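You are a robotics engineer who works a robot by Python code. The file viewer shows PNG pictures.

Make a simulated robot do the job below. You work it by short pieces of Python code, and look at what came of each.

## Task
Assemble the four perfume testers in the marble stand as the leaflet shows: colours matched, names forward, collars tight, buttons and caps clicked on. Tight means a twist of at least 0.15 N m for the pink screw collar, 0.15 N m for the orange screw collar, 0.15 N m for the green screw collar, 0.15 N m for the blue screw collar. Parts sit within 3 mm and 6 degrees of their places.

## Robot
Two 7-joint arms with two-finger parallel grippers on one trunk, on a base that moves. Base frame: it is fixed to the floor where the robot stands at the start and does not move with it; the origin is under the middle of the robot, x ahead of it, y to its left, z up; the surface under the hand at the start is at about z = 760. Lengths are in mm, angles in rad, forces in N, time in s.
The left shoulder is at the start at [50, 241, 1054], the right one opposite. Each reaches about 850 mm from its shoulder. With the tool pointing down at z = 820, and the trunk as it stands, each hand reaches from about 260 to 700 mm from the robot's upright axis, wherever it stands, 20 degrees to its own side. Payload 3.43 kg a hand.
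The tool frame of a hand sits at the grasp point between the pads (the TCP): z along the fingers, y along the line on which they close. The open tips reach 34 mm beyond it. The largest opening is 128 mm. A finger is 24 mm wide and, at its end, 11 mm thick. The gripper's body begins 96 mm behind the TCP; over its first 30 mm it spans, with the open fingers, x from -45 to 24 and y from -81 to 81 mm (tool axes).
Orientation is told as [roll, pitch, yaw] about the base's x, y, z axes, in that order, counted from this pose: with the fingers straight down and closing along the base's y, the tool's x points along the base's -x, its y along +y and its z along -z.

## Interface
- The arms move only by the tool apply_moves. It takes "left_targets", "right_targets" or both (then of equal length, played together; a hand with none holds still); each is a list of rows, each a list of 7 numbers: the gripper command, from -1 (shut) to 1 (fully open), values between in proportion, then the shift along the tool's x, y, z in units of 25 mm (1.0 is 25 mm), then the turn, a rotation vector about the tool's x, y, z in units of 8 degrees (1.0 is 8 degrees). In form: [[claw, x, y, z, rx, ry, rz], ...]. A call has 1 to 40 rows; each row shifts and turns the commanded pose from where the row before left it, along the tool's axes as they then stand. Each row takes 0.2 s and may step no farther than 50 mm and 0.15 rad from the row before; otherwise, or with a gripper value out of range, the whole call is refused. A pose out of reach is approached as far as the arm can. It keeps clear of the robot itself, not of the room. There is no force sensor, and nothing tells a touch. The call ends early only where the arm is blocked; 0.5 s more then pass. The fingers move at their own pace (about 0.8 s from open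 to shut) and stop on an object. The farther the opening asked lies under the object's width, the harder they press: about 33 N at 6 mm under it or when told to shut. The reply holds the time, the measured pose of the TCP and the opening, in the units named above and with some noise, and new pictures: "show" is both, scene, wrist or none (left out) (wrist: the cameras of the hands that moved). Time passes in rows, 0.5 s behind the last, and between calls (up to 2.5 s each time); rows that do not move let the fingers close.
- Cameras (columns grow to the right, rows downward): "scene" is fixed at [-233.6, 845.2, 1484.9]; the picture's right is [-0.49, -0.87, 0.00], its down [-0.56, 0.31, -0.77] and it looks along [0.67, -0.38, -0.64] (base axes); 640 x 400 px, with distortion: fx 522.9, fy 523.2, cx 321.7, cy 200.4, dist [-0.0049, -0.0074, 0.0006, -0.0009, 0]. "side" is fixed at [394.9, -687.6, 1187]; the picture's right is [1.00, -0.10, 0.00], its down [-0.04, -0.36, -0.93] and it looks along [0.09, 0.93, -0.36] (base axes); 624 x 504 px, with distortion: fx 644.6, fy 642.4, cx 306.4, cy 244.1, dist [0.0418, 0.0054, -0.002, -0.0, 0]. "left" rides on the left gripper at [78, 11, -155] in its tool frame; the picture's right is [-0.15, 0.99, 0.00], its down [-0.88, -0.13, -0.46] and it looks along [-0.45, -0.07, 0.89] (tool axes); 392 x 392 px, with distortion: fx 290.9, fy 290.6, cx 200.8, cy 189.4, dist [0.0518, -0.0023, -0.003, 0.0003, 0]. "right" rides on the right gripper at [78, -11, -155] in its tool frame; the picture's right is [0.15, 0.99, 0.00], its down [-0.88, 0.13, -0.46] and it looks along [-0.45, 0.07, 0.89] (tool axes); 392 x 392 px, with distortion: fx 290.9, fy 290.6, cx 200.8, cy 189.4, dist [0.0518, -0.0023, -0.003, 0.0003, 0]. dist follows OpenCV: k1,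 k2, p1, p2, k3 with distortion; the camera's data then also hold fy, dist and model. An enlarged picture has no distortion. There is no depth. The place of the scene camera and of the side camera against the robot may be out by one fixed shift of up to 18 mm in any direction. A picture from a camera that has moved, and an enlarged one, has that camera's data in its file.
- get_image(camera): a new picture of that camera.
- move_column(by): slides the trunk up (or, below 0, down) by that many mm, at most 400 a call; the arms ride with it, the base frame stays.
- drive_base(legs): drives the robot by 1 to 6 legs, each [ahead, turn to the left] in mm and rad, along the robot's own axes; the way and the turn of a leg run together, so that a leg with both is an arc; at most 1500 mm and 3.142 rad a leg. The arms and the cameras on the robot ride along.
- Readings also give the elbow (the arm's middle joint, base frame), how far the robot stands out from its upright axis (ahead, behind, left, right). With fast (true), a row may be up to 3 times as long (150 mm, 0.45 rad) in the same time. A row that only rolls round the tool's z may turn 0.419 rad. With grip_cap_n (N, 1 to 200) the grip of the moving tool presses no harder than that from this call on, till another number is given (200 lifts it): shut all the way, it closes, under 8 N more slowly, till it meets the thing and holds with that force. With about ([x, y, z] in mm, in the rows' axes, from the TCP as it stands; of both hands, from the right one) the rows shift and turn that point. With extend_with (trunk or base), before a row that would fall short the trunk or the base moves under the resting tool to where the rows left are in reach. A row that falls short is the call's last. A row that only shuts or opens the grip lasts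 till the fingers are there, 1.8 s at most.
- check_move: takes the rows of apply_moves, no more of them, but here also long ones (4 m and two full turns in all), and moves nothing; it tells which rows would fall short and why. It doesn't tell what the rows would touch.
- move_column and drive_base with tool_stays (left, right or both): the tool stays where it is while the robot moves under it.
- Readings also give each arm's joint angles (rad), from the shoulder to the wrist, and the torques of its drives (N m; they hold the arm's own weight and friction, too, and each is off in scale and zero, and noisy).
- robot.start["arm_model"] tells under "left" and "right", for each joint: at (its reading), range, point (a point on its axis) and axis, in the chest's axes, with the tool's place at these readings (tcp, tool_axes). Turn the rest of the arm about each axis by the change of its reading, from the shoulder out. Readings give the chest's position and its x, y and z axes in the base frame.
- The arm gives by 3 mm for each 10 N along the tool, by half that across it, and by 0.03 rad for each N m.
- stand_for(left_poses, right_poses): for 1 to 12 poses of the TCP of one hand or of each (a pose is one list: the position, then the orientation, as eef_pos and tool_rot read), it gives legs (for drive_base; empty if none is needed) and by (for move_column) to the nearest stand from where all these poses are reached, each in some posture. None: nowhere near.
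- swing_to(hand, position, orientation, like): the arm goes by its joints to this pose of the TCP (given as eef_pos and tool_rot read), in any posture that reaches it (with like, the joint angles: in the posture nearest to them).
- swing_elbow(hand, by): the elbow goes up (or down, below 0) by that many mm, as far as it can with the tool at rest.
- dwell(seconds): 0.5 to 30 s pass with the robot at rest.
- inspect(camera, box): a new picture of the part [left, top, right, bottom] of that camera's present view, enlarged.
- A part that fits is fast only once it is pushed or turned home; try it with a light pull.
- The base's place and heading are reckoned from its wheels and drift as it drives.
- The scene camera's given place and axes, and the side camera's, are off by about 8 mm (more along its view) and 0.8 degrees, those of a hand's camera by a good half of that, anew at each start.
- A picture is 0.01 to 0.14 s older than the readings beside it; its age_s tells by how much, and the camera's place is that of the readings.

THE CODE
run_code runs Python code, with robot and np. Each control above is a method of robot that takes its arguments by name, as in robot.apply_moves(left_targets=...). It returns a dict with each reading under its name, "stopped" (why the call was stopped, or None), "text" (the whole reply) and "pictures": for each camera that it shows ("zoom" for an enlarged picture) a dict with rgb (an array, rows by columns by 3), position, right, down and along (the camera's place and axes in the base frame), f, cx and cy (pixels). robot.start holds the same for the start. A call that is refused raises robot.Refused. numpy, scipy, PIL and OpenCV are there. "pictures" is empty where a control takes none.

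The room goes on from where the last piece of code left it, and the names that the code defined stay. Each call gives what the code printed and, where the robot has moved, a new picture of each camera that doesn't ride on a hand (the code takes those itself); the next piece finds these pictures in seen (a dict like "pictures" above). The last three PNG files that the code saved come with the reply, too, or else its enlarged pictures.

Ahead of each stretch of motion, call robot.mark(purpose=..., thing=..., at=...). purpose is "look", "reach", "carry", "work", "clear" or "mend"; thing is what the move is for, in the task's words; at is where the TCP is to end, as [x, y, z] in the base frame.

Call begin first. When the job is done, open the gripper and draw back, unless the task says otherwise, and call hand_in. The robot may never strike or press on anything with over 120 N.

Request:
begin()

```text
The code runs in /workdir/runs/start0.
time: 0.0
left_eef_pos: [343.4, 377.0, 1114.2]
left_tool_rot: [0.0, 0.0, -0.001]
left_finger_gap: 128.0
left_joint angles: [-0.002, 2.307, 0.419, 1.672, 2.372, -1.803, 0.363]
left_joint torques: [6.24, 7.3, 3.95, -3.71, 0.02, -0.03, -0.02]
left_elbow: [70.8, 464.1, 1269.3]
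right_eef_pos: [371.7, 35.1, 1107.5]
right_tool_rot: [0.003, 0.002, -0.001]
right_finger_gap: 128.2
right_joint angles: [2.194, 0.054, -1.408, 1.283, -1.0, 1.895, -1.763]
right_joint torques: [10.81, 1.83, 5.03, -1.98, 0.05, -0.06, -0.07]
right_elbow: [298.4, -235.5, 1238.5]
trunk travel left (down, up): [-225.0, 176.0]
robot x, y, heading: [4.1, -0.7, 0.002]
stands out: [416.0, 280.0, 537.0, 301.0]
chest position: [-0.4, 0.1, 1052.9]
chest axes: [[1.0, 0.0, 0.0], [0.0, 1.0, 0.0], [0.0, 0.0, 1.0]]
at 0 s; pictures: scene, side
```

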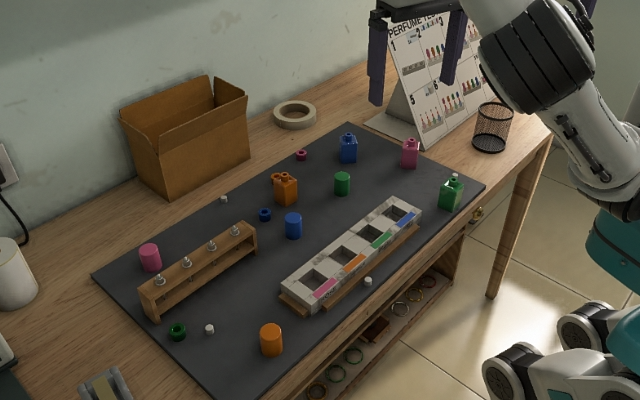

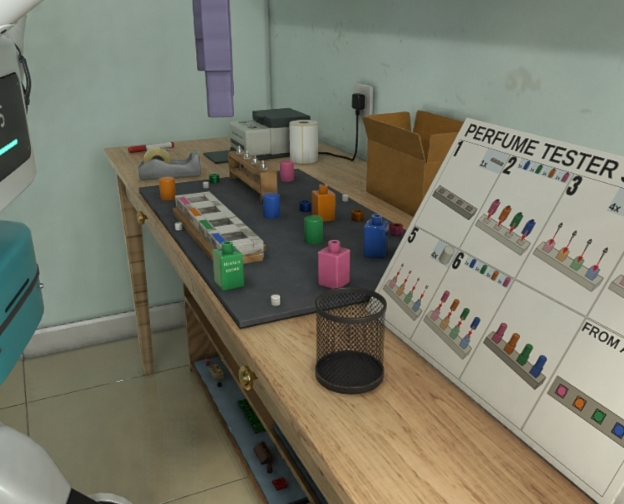

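```python
from PIL import Image
import cv2, json
print(robot.start.keys())
def save(p,name):
    Image.fromarray(np.asarray(p['rgb']).astype(np.uint8)).save(name)
r=robot.inspect(camera='side',box=[380,110,624,310]); save(r['pictures']['zoom'],'a.png')
print({k:v for k,v in r['pictures']['zoom'].items() if k!='rgb'}, r['pictures']['zoom']['rgb'].shape)
r=robot.inspect(camera='side',box=[380,240,624,440]); save(r['pictures']['zoom'],'b.png')
r=robot.inspect(camera='scene',box=[370,0,510,150]); save(r['pictures']['zoom'],'c.png')
print(robot.start['arm_model'])
```

```text
dict_keys(['stopped', 'text', 'time', 'left_eef_pos', 'left_tool_rot', 'left_finger_gap', 'left_joint angles', 'left_joint torques', 'left_elbow', 'right_eef_pos', 'right_tool_rot', 'right_finger_gap', 'right_joint angles', 'right_joint torques', 'right_elbow', 'trunk travel left (down, up)', 'robot x, y, heading', 'stands out', 'chest position', 'chest axes', 'pictures', 'arm_model'])
{'position': array([ 394.9, -687.6, 1187. ]), 'right': array([ 0.9951, -0.0987,  0.    ]), 'down': array([-0.0358, -0.3613, -0.9318]), 'along': array([ 0.092 ,  0.9272, -0.363 ]), 'f': 1620.0, 'cx': -175.3, 'cy': 336.8, 'age_s': 0.103} (503, 624, 3)
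{'left': {'at': [-0.00209, 2.30733, 0.41818, 1.67133, 2.37103, -1.80258, 0.36373], 'range': [[-1.15192, 2.96706], [-0.40143, 2.56563], [-2.56563, 2.56563], [0.03491, 2.51327], [-2.86234, 2.86234], [-2.00713, 2.00713], [-3.00197, 3.00197]], 'point': [[50.0, 176.8, 0.0], [50.0, 241.2, 0.0], [50.1, 310.0, 62.5], [68.7, 465.3, 214.2], [157.9, 446.3, 250.3], [343.5, 375.8, 297.2], [343.5, 375.8, 242.2]], 'axis': [[0.0, -1.0, 0.0], [1.0, 0.0, -0.0022], [-0.0015, -0.7408, -0.6717], [0.4047, 0.6138, -0.6778], [-0.9097, 0.3458, -0.23], [-0.3553, -0.9348, 0.0], [-0.0003, 0.0001, 1.0]], 'slides': [False, False, False, False, False, False, False], 'tcp': [343.6, 375.8, 61.2], 'tool_axes': [[-1.0, -0.0005, -0.0003], [-0.0005, 1.0, -0.0001], [0.0003, -0.0001, -1.0]]}, 'right': {'at': [2.19301, 0.05393, -1.409, 1.28282, -1.00007, 1.89543, -1.76348], 'range': [[-1.15192, 2.96706], [-0.40143, 2.56563], [-2.56563, 2.56563], [0.03491, 2.51327], [-2.86234, 2.86234], [-2.00713, 2.00713], [-3.00197, 3.00197]], 'point': [[50.0, -176.7, 0.0], [50.0, -241.1, 0.0], [125.5, -246.2, 54.1], [300.5, -238.1, 183.7], [333.8, -155.5, 224.7], [370.9, 34.1, 290.1], [370.9, 34.2, 235.1]], 'axis': [[0.0, -1.0, 0.0], [0.5829, 0.0, -0.8125], [0.8114, -0.0539, 0.5821], [-0.5823, -0.1609, 0.7969], [0.1818, 0.9296, 0.3206], [-0.9814, 0.1921, -0.0005], [0.0008, 0.0016, -1.0]], 'slides': [False, False, False, False, False, False, False], 'tcp': [371.1, 34.5, 54.1], 'tool_axes': [[-1.0, 0.0007, -0.0008], [0.0007, 1.0, 0.0016], [0.0008, 0.0016, -1.0]]}}
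at 0 s; pictures: a.png, b.png, c.png
```

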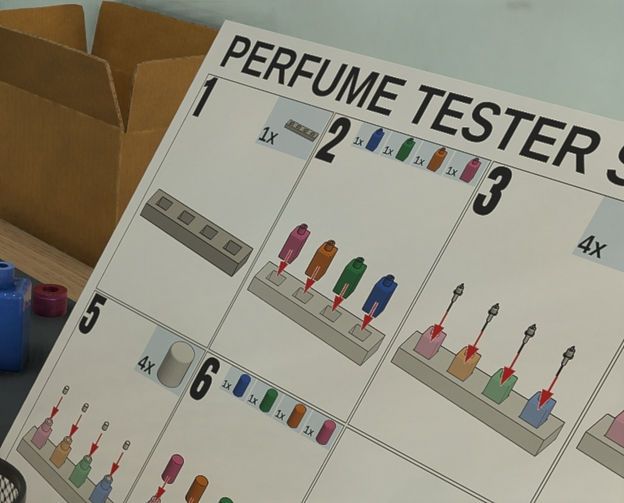

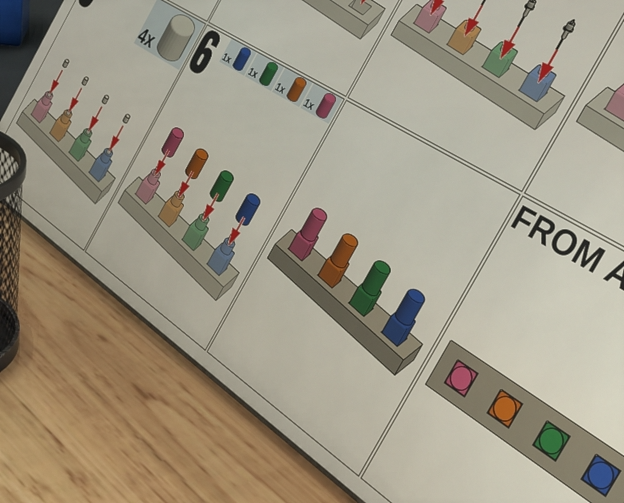

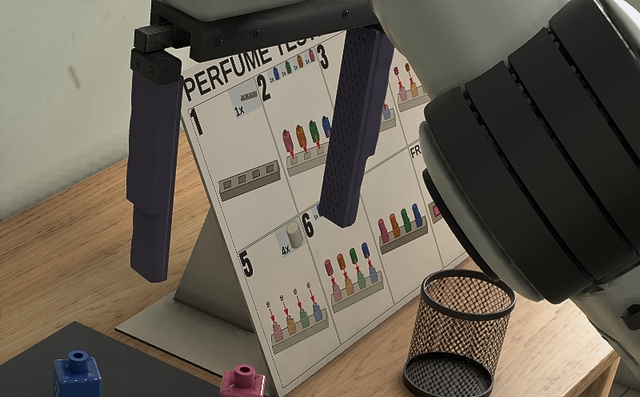

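```python
r=robot.get_image(camera='left'); pl=r['pictures']['left']; save(pl,'a.png')
print({k:v for k,v in pl.items() if k!='rgb'})
r=robot.get_image(camera='right'); pr=r['pictures']['right']; save(pr,'b.png')
print({k:v for k,v in pr.items() if k!='rgb'})
r=robot.inspect(camera='scene',box=[80,110,500,400]); save(r['pictures']['zoom'],'c.png')
print(r['text'])
```

```text
{'position': array([ 266.4,  386.7, 1267.3]), 'right': array([0.1464, 0.9892, 0.003 ]), 'down': array([ 0.8799, -0.1317,  0.4566]), 'along': array([ 0.452 , -0.0643, -0.8897]), 'f': 290.9, 'cx': 200.8, 'cy': 189.4, 'fy': 290.6, 'dist': array([ 0.0518, -0.0023, -0.003 ,  0.0003,  0.    ]), 'model': 'radial', 'age_s': 0.049}
{'position': array([ 293.2,   23.2, 1263.9]), 'right': array([-0.1463,  0.9892,  0.0014]), 'down': array([0.8801, 0.1296, 0.4567]), 'along': array([ 0.4515,  0.068 , -0.8896]), 'f': 290.9, 'cx': 200.8, 'cy': 189.4, 'fy': 290.6, 'dist': array([ 0.0518, -0.0023, -0.003 ,  0.0003,  0.    ]), 'model': 'radial', 'age_s': 0.024}
1.37 times; it has an f, cx and cy of its own
at 0 s; pictures: a.png, b.png, c.png
```

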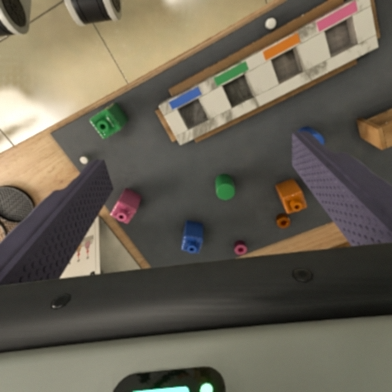

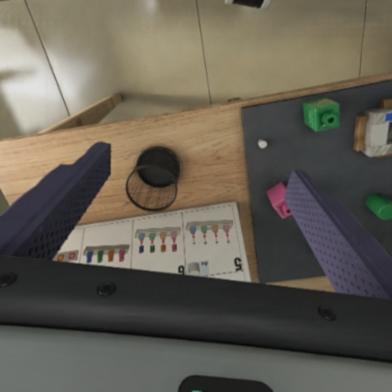

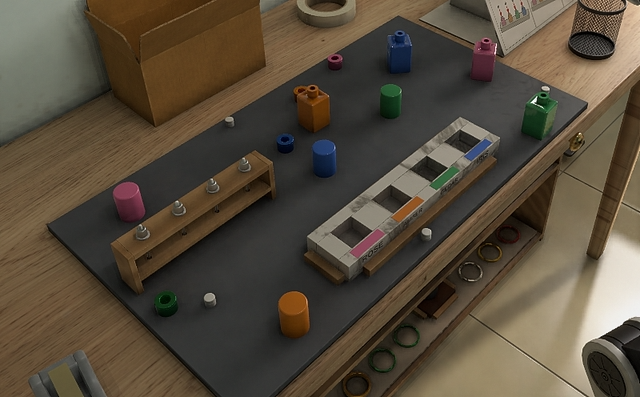

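```python
Z={}
def zoom(cam,box,name=None,key=None):
    r=robot.inspect(camera=cam,box=[int(b) for b in box]); p=r['pictures']['zoom']
    if name: save(p,name)
    if key: Z[key]=p
    return p
p=zoom('scene',[270,185,440,325],'a.png','s_stand')
print(p['rgb'].shape,p['f'],p['cx'],p['cy'])
p=zoom('scene',[125,205,275,345],'b.png','s_rack')
print(p['rgb'].shape,p['f'],p['cx'],p['cy'])
p=zoom('scene',[250,120,480,240],'c.png','s_bot')
print(p['rgb'].shape,p['f'],p['cx'],p['cy'])
```

```text
(397, 640, 3) 1481.9 225.3 43.7
(397, 640, 3) 1482.8 664.9 -13.1
(397, 640, 3) 1453.4 199.2 255.2
at 0 s; pictures: a.png, b.png, c.png
```

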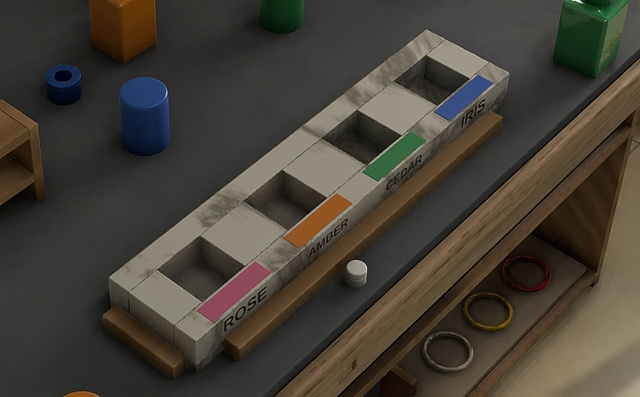

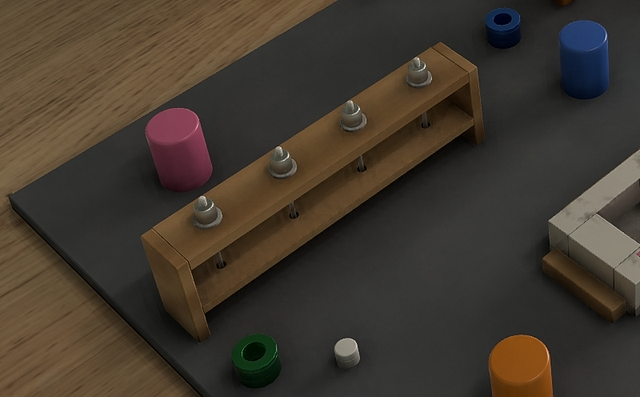

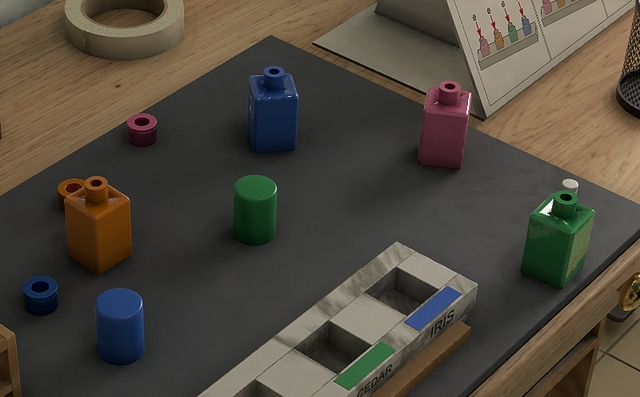

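```python
p=zoom('side',[195,215,365,320],'a.png','d_bot')
print(p['rgb'].shape,p['f'],p['cx'],p['cy'])
p=zoom('side',[150,140,300,260],'b.png','d_stand')
print(p['rgb'].shape,p['f'],p['cx'],p['cy'])
p=zoom('side',[280,170,420,280],'c.png','d_bot2')
print(p['rgb'].shape,p['f'],p['cx'],p['cy'])
```

```text
(503, 624, 3) 2369.0 408.7 165.1
(503, 624, 3) 2688.1 650.6 435.4
(503, 624, 3) 2876.1 117.6 336.7
at 0 s; pictures: a.png, b.png, c.png
```

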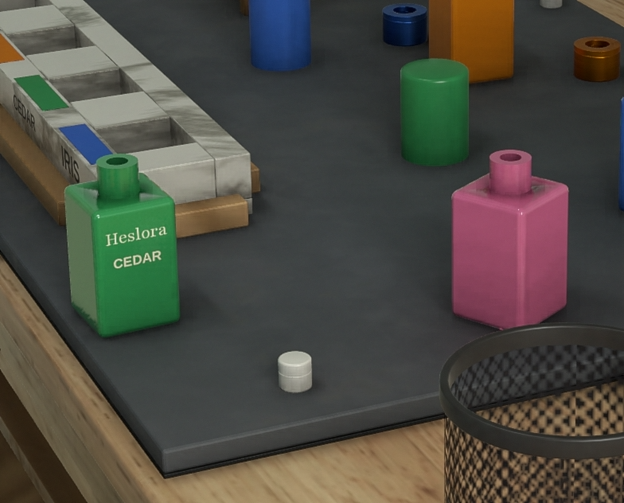

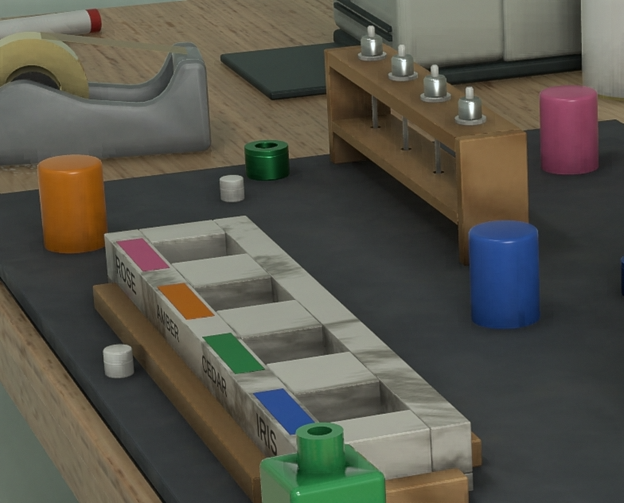

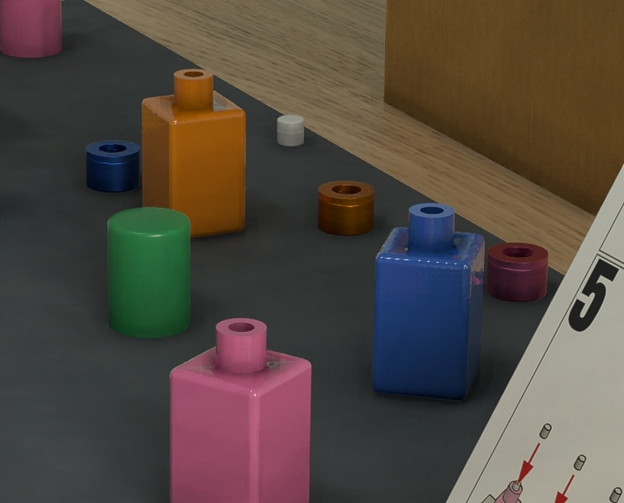

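```python
p=zoom('right',[40,190,250,300],'a.png','r_leaf')
p=zoom('scene',[440,0,500,90],'b.png')
p=zoom('left',[70,80,330,270],'c.png','l_bot')
```

```text
at 0 s; pictures: a.png, b.png, c.png
```

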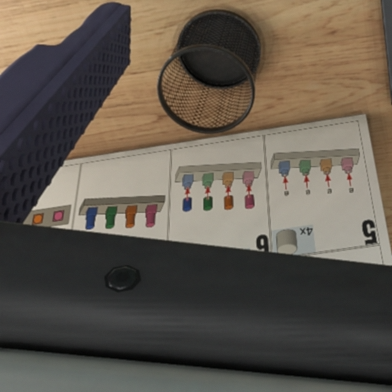

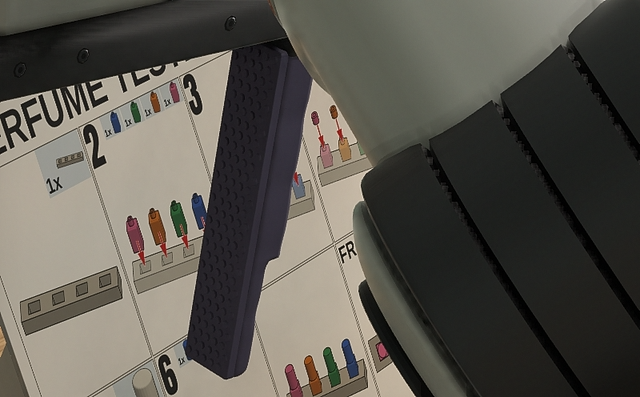

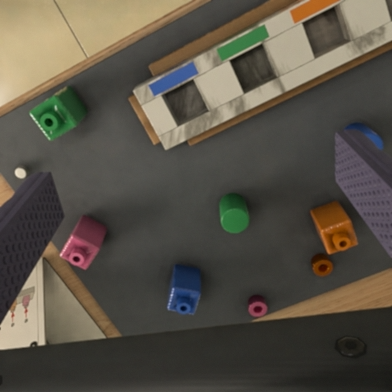

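```python
from scipy.spatial.transform import Rotation as Rot
from scipy.optimize import least_squares
np.set_printoptions(precision=2,suppress=True,linewidth=160)
def camR(p): # columns: right, down, along
    M=np.array([p['right'],p['down'],p['along']],float).T
    U,_,Vt=np.linalg.svd(M); return U@Vt
def ray(p,u,v):
    if 'dist' in p and p['dist'] is not None:
        K=np.array([[p['f'],0,p['cx']],[0,p.get('fy',p['f']),p['cy']],[0,0,1]])
        x,y=cv2.undistortPoints(np.array([[[u,v]]],float),K,np.array(p['dist'],float))[0,0]
    else: x,y=(u-p['cx'])/p['f'],(v-p['cy'])/p['f']
    d=camR(p)@np.array([x,y,1.]); return np.array(p['position'],float),d/np.linalg.norm(d)
def proj(p,X):
    X=np.atleast_2d(np.array(X,float)); c=(X-np.array(p['position']))@camR(p)
    x,y=c[:,0]/c[:,2],c[:,1]/c[:,2]
    if 'dist' in p and p['dist'] is not None:
        k1,k2,p1,p2,k3=p['dist']; r2=x*x+y*y; s=1+k1*r2+k2*r2**2+k3*r2**3
        x,y=x*s+2*p1*x*y+p2*(r2+2*x*x), y*s+p1*(r2+2*y*y)+2*p2*x*y
    return np.stack([p['f']*x+p['cx'],p.get('fy',p['f'])*y+p['cy']],1)
def onz(p,u,v,z):
    o,d=ray(p,u,v); return o+d*(z-o[2])/d[2]
def tri(obs):
    A=np.zeros((3,3));b=np.zeros(3);rs=[]
    for p,u,v in obs:
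        o,d=ray(p,u,v);M=np.eye(3)-np.outer(d,d);A+=M;b+=M@o;rs.append((o,M))
    X=np.linalg.solve(A,b);return X,[round(float(np.linalg.norm(M@(X-o))),1) for o,M in rs]
S0=robot.start['pictures']['scene'];D0=robot.start['pictures']['side']
print({k:v for k,v in S0.items() if k!='rgb'})
print('green neck',tri([(Z['s_bot'],565,198),(Z['d_bot'],118,161),(Z['l_bot'],49,122),(pr,329,119)]))
print('pink neck',tri([(Z['s_bot'],450,87),(Z['d_bot'],510,157),(Z['l_bot'],76,258)]))
print('blue neck',tri([(Z['s_bot'],274,71),(Z['d_bot2'],431,210),(Z['l_bot'],183,308)]))
print('orange neck',tri([(Z['s_bot'],96,183),(Z['d_bot2'],193,74),(Z['l_bot'],343,243)]))
print('green cap',tri([(Z['s_bot'],255,188),(Z['d_bot2'],149,220),(Z['l_bot'],235,220)]))
print('pink collar',tri([(Z['s_bot'],142,122),(Z['d_bot2'],517,252),(Z['l_bot'],258,309)]))
print('button r',tri([(Z['s_bot'],570,185),(Z['d_bot'],295,359),(Z['l_bot'],20,173),(pr,263,144)]))
print('green collar',tri([(Z['s_rack'],256,352),(Z['d_stand'],266,146)]))
print('orange cap',tri([(Z['s_rack'],520,358),(Z['d_stand'],71,163)]))
print('pink cap',tri([(Z['s_rack'],173,127),(Z['d_stand'],569,92)]))
print('pump1',tri([(Z['s_rack'],201,198),(Z['d_stand'],371,26)]))
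print('pump4',tri([(Z['s_rack'],416,59),(Z['d_stand'],469,87)]))
print('stand c',tri([(Z['s_stand'],109,276),(Z['d_stand'],246,216)]))
print('stand c',tri([(Z['s_stand'],195,337),(Z['d_stand'],105,234)]))
print('stand c',tri([(Z['s_stand'],428,30),(Z['d_stand'],470,420)]))
```

```text
{'position': array([-233.6,  845.2, 1484.9]), 'right': array([-0.49, -0.87,  0.  ]), 'down': array([-0.56,  0.31, -0.77]), 'along': array([ 0.67, -0.38, -0.64]), 'f': 522.9, 'cx': 321.7, 'cy': 200.4, 'fy': 523.2, 'dist': array([-0.  , -0.01,  0.  , -0.  ,  0.  ]), 'model': 'radial', 'age_s': 0.111}
green neck (array([364.24, 218.31, 844.01]), [12.0, 5.3, 11.8, 4.1])
pink neck (array([520.61, 201.68, 843.85]), [11.8, 4.7, 12.0])
blue neck (array([607.66, 311.65, 845.44]), [10.9, 4.8, 11.3])
orange neck (array([541.8 , 502.35, 846.96]), [8.9, 6.3, 10.0])
green cap (array([510.07, 387.21, 820.28]), [10.0, 5.9, 10.8])
pink collar (array([663.88, 403.8 , 794.42]), [9.9, 5.1, 11.1])
button r (array([430.12, 147.02, 786.93]), [12.6, 6.3, 10.8, 5.6])
green collar (array([326.52, 794.63, 791.43]), [2.6, 2.6])
orange cap (array([232.41, 672.82, 817.26]), [2.1, 2.1])
pink cap (array([497.03, 790.48, 819.56]), [2.5, 2.5])
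pump1 (array([388.19, 794.79, 859.16]), [3.3, 3.3])
pump4 (array([437.08, 645.7 , 860.  ]), [3.2, 3.2])
stand c (array([323.71, 611.91, 804.9 ]), [2.7, 2.7])
stand c (array([256.95, 588.51, 804.72]), [3.0, 3.0])
stand c (array([422.93, 308.06, 807.41]), [1.4, 1.4])
at 0 s; pictures: none, as the robot has not moved
```

```python
from PIL import ImageDraw
BASE={'scene':S0,'side':D0,'left':pl,'right':pr}
def zoom_at(cam,u,v,mag=6):
    H,W=BASE[cam]['rgb'].shape[:2]
    w,h=W/mag,H/mag
    l=int(round(min(max(u-w/2,0),W-w))); t=int(round(min(max(v-h/2,0),H-h)))
    return zoom(cam,[l,t,min(W,l+int(w)),min(H,t+int(h))])
def reproj(pa,pb,u,v):
    o,d=ray(pa,u,v); return proj(pb,np.array(pb['position'])+d*500)[0]
def crop(p,u,v,half,scale):
    # returns a picture dict for an upscaled crop centred on u,v
    n=int(2*half*scale)
    M=np.array([[scale,0,n/2-scale*u],[0,scale,n/2-scale*v]],float)
    im=cv2.warpAffine(np.asarray(p['rgb']).astype(np.uint8),M,(n,n),flags=cv2.INTER_CUBIC)
    q={k:v_ for k,v_ in p.items() if k!='rgb'}
    q.update(rgb=im,f=p['f']*scale,cx=p['cx']*scale+M[0,2],cy=p['cy']*scale+M[1,2])
    if 'fy' in p: q['fy']=p['fy']*scale
    return q
def montage(tiles,name,cols=4,labels=None,gamma=0.75):
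    h,w=tiles[0].shape[:2]; rows=(len(tiles)+cols-1)//cols
    im=np.zeros((rows*h,cols*w,3),np.uint8)
    for i,t in enumerate(tiles):
        t=(255*(t/255.)**gamma).astype(np.uint8).copy()
        if labels: cv2.putText(t,str(labels[i]),(3,12),cv2.FONT_HERSHEY_SIMPLEX,0.42,(255,255,0),1)
        im[i//cols*h:i//cols*h+h,i%cols*w:i%cols*w+w]=t
    Image.fromarray(im).save(name)
# approximate pixel places (base pictures)
pix={'scene':{'bot_g':(455,184),'bot_p':(411,150),'bot_b':(348,146),'bot_o':(285,186),'cap_g':(342,183),'cap_b':(293,224),'cap_p':(150,257),'cap_o':(271,339),
 'col_p':(301,155),'col_o':(277,178),'col_b':(264,214),'col_g':(177,331),'but1':(455,176),'but2':(368,281),'but3':(209,329),'but4':(223,199)}}
ZS={}
for k,(u,v) in pix['scene'].items():
    p=zoom_at('scene',u,v); uu,vv=reproj(S0,p,u,v); ZS['scene',k]=crop(p,uu,vv,125,1)
montage([ZS['scene',k]['rgb'] for k in pix['scene']],'a.png',4,list(pix['scene']))
pix['side']={'bot_g':(228,265),'bot_p':(334,263),'bot_b':(376,237),'bot_o':(323,203),'cap_g':(313,229),'cap_b':(271,205),'cap_p':(287,171),'cap_o':(167,188),
 'col_p':(396,229),'col_o':(357,215),'col_b':(305,206),'col_g':(214,178),'but1':(275,300),'but2':(178,227),'but3':(205,185),'but4':(345,198)}
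for k,(u,v) in pix['side'].items():
    p=zoom_at('side',u,v); uu,vv=reproj(D0,p,u,v); ZS['side',k]=crop(p,uu,vv,160,250/320)
montage([ZS['side',k]['rgb'] for k in pix['side']],'b.png',4,list(pix['side']))
pix['left']={'bot_g':(107,121),'bot_p':(125,205),'bot_b':(192,237),'bot_o':(291,196),'cap_g':(225,187),'cap_b':(312,135),'col_p':(241,248),'col_o':(283,221),'but1':(84,160),'but2':(270,23)}
for k,(u,v) in pix['left'].items():
    p=zoom_at('left',u,v); uu,vv=reproj(pl,p,u,v); ZS['left',k]=crop(p,uu,vv,125,1)
pix['right']={'bot_g':(321,115),'bot_p':(280,198)}
for k,(u,v) in pix['right'].items():
    p=zoom_at('right',u,v); uu,vv=reproj(pr,p,u,v); ZS['right',k]=crop(p,uu,vv,125,1)
montage([ZS['left',k]['rgb'] for k in pix['left']]+[ZS['right',k]['rgb'] for k in pix['right']],'c.png',4,list(pix['left'])+list(pix['right']))
```

```text
at 0 s; pictures: a.png, b.png, c.png
```

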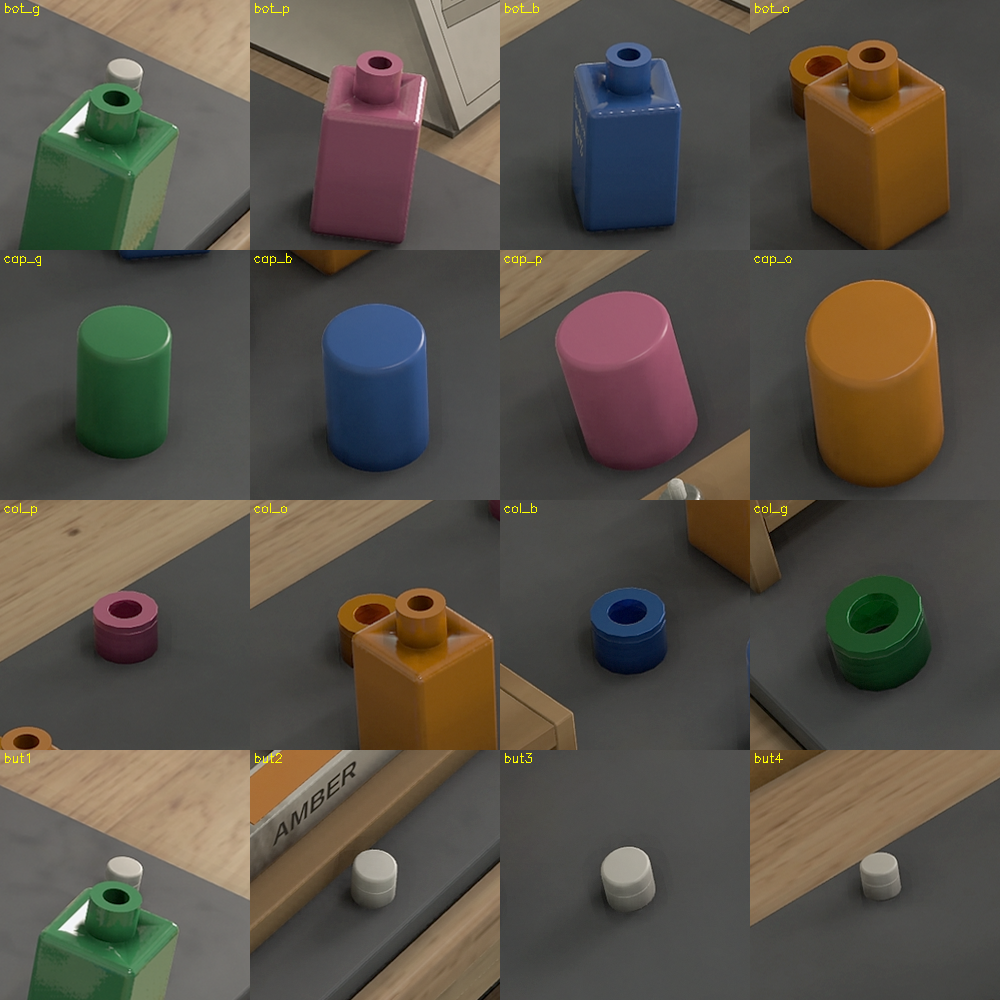

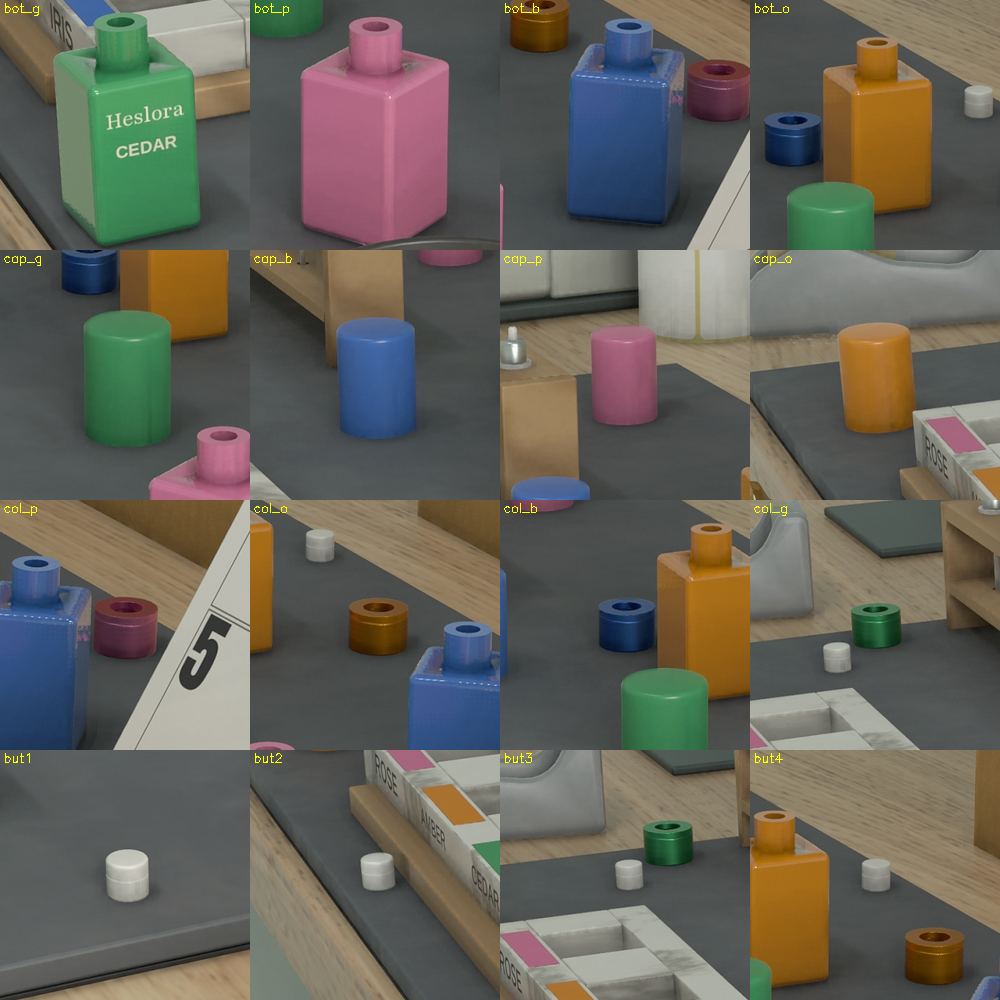

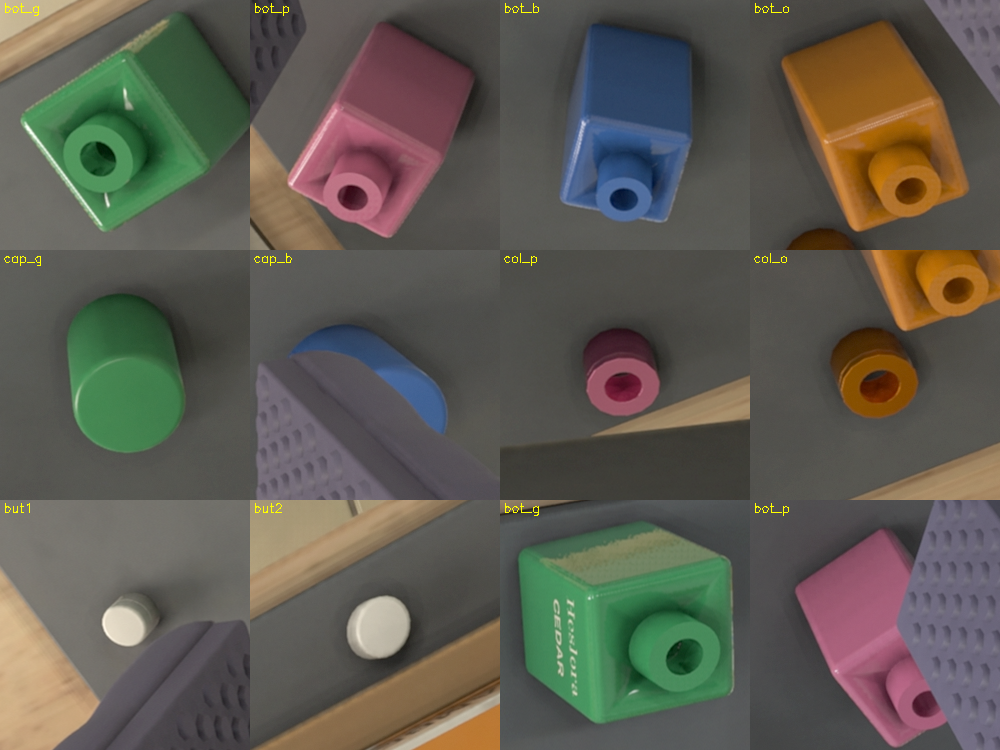

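```python
for i in range(4):
    r=robot.get_image(camera='left'); p=r['pictures']['left']
    print(list(r.keys()),p['position'],np.round(p['along'],4).tolist(),np.round(p['right'],4).tolist())
print(r['text'])
p=zoom('left',[100,100,200,200]); print(p['position'],p['along'].tolist())
print(robot.start['text'])
import inspect as _i
print([a for a in dir(robot) if not a.startswith('_')])
try:
    print(robot.check_move(left_targets=[[1,0,0,1,0,0,0]]))
except Exception as e: print(e)
```

```text
['stopped', 'text', 'taken', 'pictures'] [ 266.4  386.7 1267.3] [0.452, -0.0643, -0.8897] [0.1464, 0.9892, 0.003]
['stopped', 'text', 'taken', 'pictures'] [ 266.4  386.7 1267.3] [0.452, -0.0643, -0.8897] [0.1464, 0.9892, 0.003]
['stopped', 'text', 'taken', 'pictures'] [ 266.4  386.7 1267.3] [0.452, -0.0643, -0.8897] [0.1464, 0.9892, 0.003]
['stopped', 'text', 'taken', 'pictures'] [ 266.4  386.7 1267.3] [0.452, -0.0643, -0.8897] [0.1464, 0.9892, 0.003]
taken
[ 266.4  386.7 1267.3] [0.452, -0.0643, -0.8897]
time: 0.0
left_eef_pos: [343.4, 377.0, 1114.2]
left_tool_rot: [0.0, 0.0, -0.001]
left_finger_gap: 128.0
left_joint angles: [-0.002, 2.307, 0.419, 1.672, 2.372, -1.803, 0.363]
left_joint torques: [6.24, 7.3, 3.95, -3.71, 0.02, -0.03, -0.02]
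left_elbow: [70.8, 464.1, 1269.3]
right_eef_pos: [371.7, 35.1, 1107.5]
right_tool_rot: [0.003, 0.002, -0.001]
right_finger_gap: 128.2
right_joint angles: [2.194, 0.054, -1.408, 1.283, -1.0, 1.895, -1.763]
right_joint torques: [10.81, 1.83, 5.03, -1.98, 0.05, -0.06, -0.07]
right_elbow: [298.4, -235.5, 1238.5]
trunk travel left (down, up): [-225.0, 176.0]
robot x, y, heading: [4.1, -0.7, 0.002]
stands out: [416.0, 280.0, 537.0, 301.0]
chest position: [-0.4, 0.1, 1052.9]
chest axes: [[1.0, 0.0, 0.0], [0.0, 1.0, 0.0], [0.0, 0.0, 1.0]]
['Refused', 'start']
{'stopped': None, 'text': 'every row is in reach', 'every row is in reach': '', 'pictures': {}}
at 0 s; pictures: scene, side, 065_zoom.png
```

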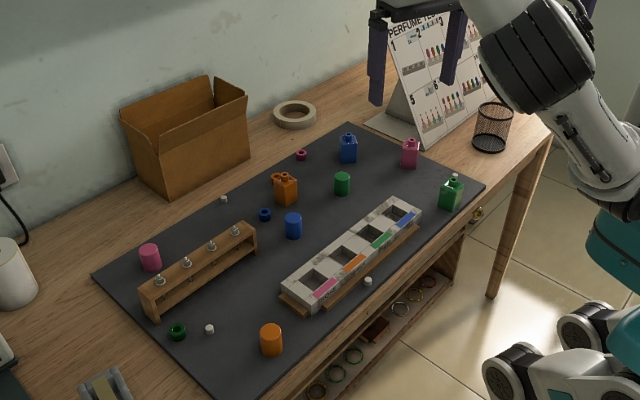

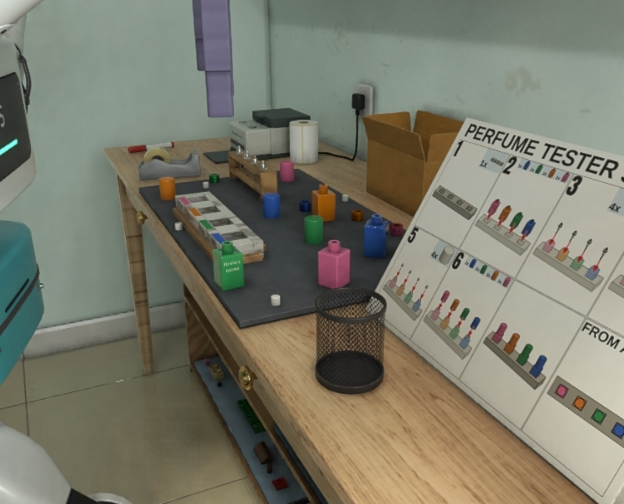

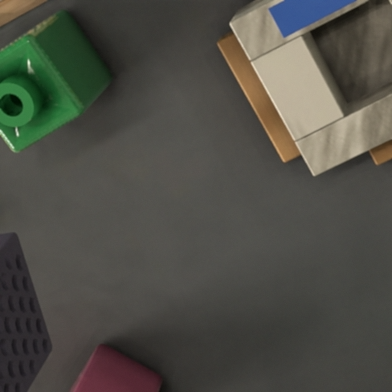

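```python
def gam(p,name,g=0.75,scale=1):
    im=(255*(np.asarray(p['rgb'])/255.)**g).astype(np.uint8)
    if scale!=1: im=cv2.resize(im,None,fx=scale,fy=scale,interpolation=cv2.INTER_CUBIC)
    Image.fromarray(im).save(name)
Z['s_st1']=zoom_at('scene',320,285);Z['s_st2']=zoom_at('scene',392,222)
Z['l_st1']=zoom('left',[150,50,250,150]);Z['l_st2']=zoom('left',[290,0,390,100])
Z['s_rk1']=zoom_at('scene',175,285);Z['s_rk2']=zoom_at('scene',225,245)
Z['d_rk']=zoom_at('side',252,172)
Z['d_st']=zoom_at('side',220,228)
montage([Z[k]['rgb'] for k in ['s_st1','s_st2','s_rk1','s_rk2']],'a.png',2)
montage([Z[k]['rgb'] for k in ['l_st1','l_st2']],'b.png',2)
montage([Z[k]['rgb'] for k in ['d_rk','d_st']],'c.png',2)
print([Z[k]['rgb'].shape for k in ['s_st1','l_st1','d_rk']])
```

```text
[(397, 640, 3), (392, 392, 3), (503, 624, 3)]
at 0 s; pictures: a.png, b.png, c.png
```

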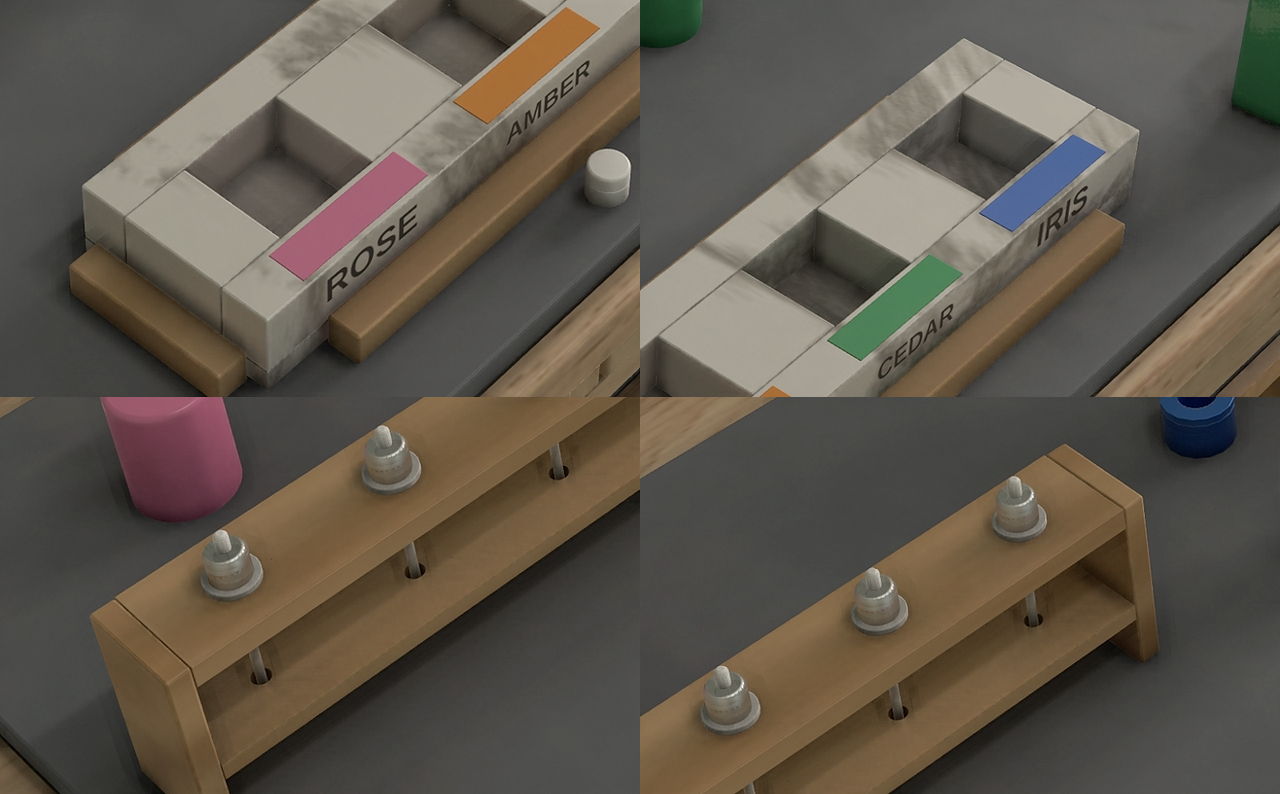

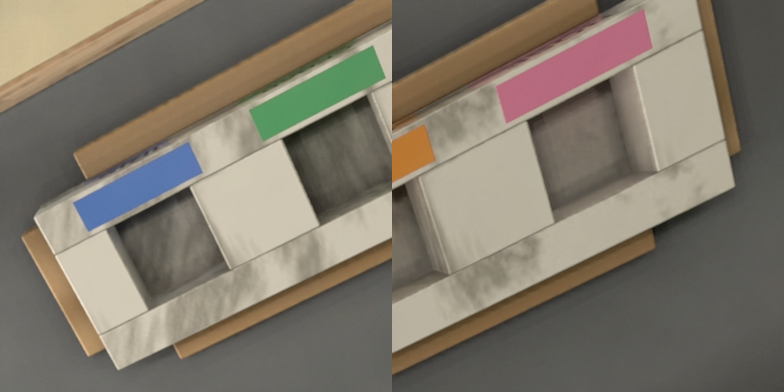

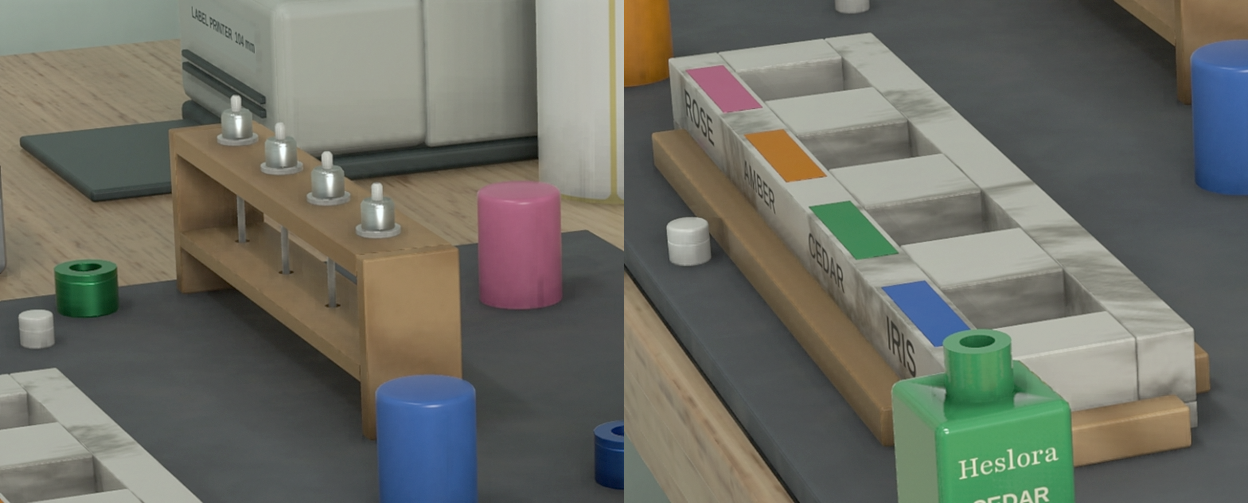

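```python
OBS=[] # (camkey, pic, name, u, v)
m={'scene':dict(bot_g=(116,98),bot_p=(130,63),bot_b=(128,54),bot_o=(123,54),cap_g=(125,82),cap_b=(125,85),cap_p=(113,79),cap_o=(121,79),col_p=(125.5,109),col_b=(128,109),col_g=(125,110),but1=(124.5,119),but2=(125,116),but3=(126,115),but4=(129,114)),
'side':dict(bot_g=(120.5,23),bot_p=(126,26),bot_b=(129,27),bot_o=(127,43),cap_g=(127,73),cap_b=(126,78),cap_p=(123,84),cap_o=(125,84),col_p=(126,107),col_o=(129,107),col_b=(127,107),col_g=(126,111),but1=(127,108),but2=(127,110),but3=(129,116),but4=(126,115)),
'left':dict(bot_g=(98,158),bot_p=(102,197),bot_b=(124,199),bot_o=(160,191),cap_g=(129,154),col_p=(123,137),col_o=(130,137),but1=(124,123),but2=(125,128)),
'right':dict(bot_g=(184,157))}
for c in m:
    for k,(u,v) in m[c].items(): OBS.append((c,ZS[c,k],k,u,v))
cm={'s':'scene','d':'side','l':'left'}
for k,l in dict(st_BL=[('s_st1',82,186),('l_st2',343,186),('d_st',247,33)],st_FL=[('s_st1',267,322),('d_st',45,58)],
 st_BR=[('s_st2',325,39),('l_st1',119,370),('d_st',570,331)],st_FR=[('s_st2',499,131),('l_st1',34,217)],
 st_pBL=[('s_st1',186,170),('l_st2',266,171),('d_st',219,57)],st_pBR=[('s_st1',277,97),('l_st2',162,223)],st_pFL=[('s_st1',279,238),('l_st2',243,67)],st_pFR=[('s_st1',373,162),('l_st2',135,121)],
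 st_bBL=[('s_st2',254,149),('l_st1',231,269),('d_st',439,269)],st_bBR=[('s_st2',323,94),('l_st1',148,310)],st_bFL=[('s_st2',344,200),('l_st1',190,187)],st_bFR=[('s_st2',413,143),('l_st1',108,227)],
 pum1=[('s_rk1',220,136),('d_rk',236,97)],pum2=[('s_rk1',382,31),('s_rk2',82,272),('d_rk',280,123)],pum3=[('s_rk2',233,174),('d_rk',327,153)],pum4=[('s_rk2',374,83),('d_rk',376,185)]).items():
    for z,u,v in l: OBS.append((cm[z[0]],Z[z],k,u,v))
p=zoom('right',[230,110,295,175]); Z['r_but']=p; save(p,'a.png')
p=zoom('right',[327,95,392,160]); Z['r_st']=p; save(p,'b.png')
def adj(p,d):
    q=dict(p); R=Rot.from_rotvec(d[3:6]).as_matrix()@camR(p)
    q['position']=np.array(p['position'])+d[:3]; q['right'],q['down'],q['along']=R.T; return q
def BA(OBS):
    names=sorted({o[2] for o in OBS}); cams=['scene','side','left','right']; groups=sorted({n[:3] for n in names})
    X0={n:tri([(o[1],o[3],o[4]) for o in OBS if o[2]==n])[0] for n in names}
    x0=np.concatenate([np.zeros(27),np.array([X0[n][:2] for n in names]).ravel(),[np.mean([X0[n][2] for n in names if n[:3]==g]) for g in groups]])
    def un(x):
        D={c:x[6*i:6*i+6].copy() for i,c in enumerate(cams)}
        for c in cams: D[c][3:]*=0.001
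        for c in cams[:2]: D[c][:3]+=x[24:27]
        zz=x[27+2*len(names):]
        X={n:np.array([*x[27+2*i:29+2*i],zz[groups.index(n[:3])]]) for i,n in enumerate(names)}
        return D,X
    def res(x):
        D,X=un(x); r=[]
        for c,p,n,u,v in OBS: r+=list((proj(adj(p,D[c]),X[n])[0]-[u,v])/1.0)
        sg=np.array([5,5,5,8,8,8]*2+[2.7,2.7,2.7,4.5,4.5,4.5]*2+[8,8,8])
        return np.concatenate([r,x[:27]/sg])
    s=least_squares(res,x0); D,X=un(s.x)
    cov=np.linalg.inv(s.jac.T@s.jac)
    print('rms',np.sqrt(np.mean(s.fun[:-27]**2)),'max',np.abs(s.fun[:-27]).max(),'sd',np.sqrt(np.diag(cov))[27:29],np.sqrt(np.diag(cov))[-1])
    return D,X
D,X=BA(OBS)
for c in D: print(c,D[c][:3],np.degrees(D[c][3:]))
for n in X: print(n,X[n])
```

```text
rms 0.6250389955084693 max 2.8674900557815306 sd [2.64 2.47] 3.041913222483266
scene [ 1.17 14.22 -9.39] [0.14 0.18 0.09]
side [-1.95  9.97 -2.69] [ 0.06  0.42 -0.19]
left [ 3.63 -1.01  1.28] [-0.18 -0.01  0.33]
right [-3.59 -0.14 -0.7 ] [-0.03  0.25  0.11]
bot_b [610.4  320.48 838.68]
bot_g [364.49 224.77 838.68]
bot_o [545.42 511.91 838.68]
bot_p [522.95 209.7  838.68]
but1 [430.56 153.02 780.78]
but2 [267.76 486.66 780.78]
but3 [306.97 766.21 780.78]
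but4 [606.92 626.71 780.78]
cap_b [445.76 544.27 813.39]
cap_g [512.66 395.51 813.39]
cap_o [229.3  691.79 813.39]
cap_p [495.35 808.06 813.39]
col_b [516.62 573.51 787.03]
col_g [324.93 812.5  787.03]
col_o [611.94 502.24 787.03]
col_p [666.98 412.97 787.03]
pum1 [386.47 811.8  853.74]
pum2 [402.7  762.37 853.74]
pum3 [418.96 713.01 853.74]
pum4 [435.02 663.89 853.74]
st_BL [320.38 631.78 799.57]
st_BR [421.03 328.86 799.57]
st_FL [252.45 609.12 799.57]
st_FR [353.3  306.72 799.57]
st_bBL [385.13 382.22 799.57]
st_bBR [397.19 346.11 799.57]
st_bFL [350.55 370.66 799.57]
st_bFR [361.73 335.29 799.57]
st_pBL [311.56 603.52 799.57]
st_pBR [323.56 567.45 799.57]
st_pFL [276.74 592.32 799.57]
st_pFR [288.29 555.74 799.57]
at 0 s; pictures: a.png, b.png
```

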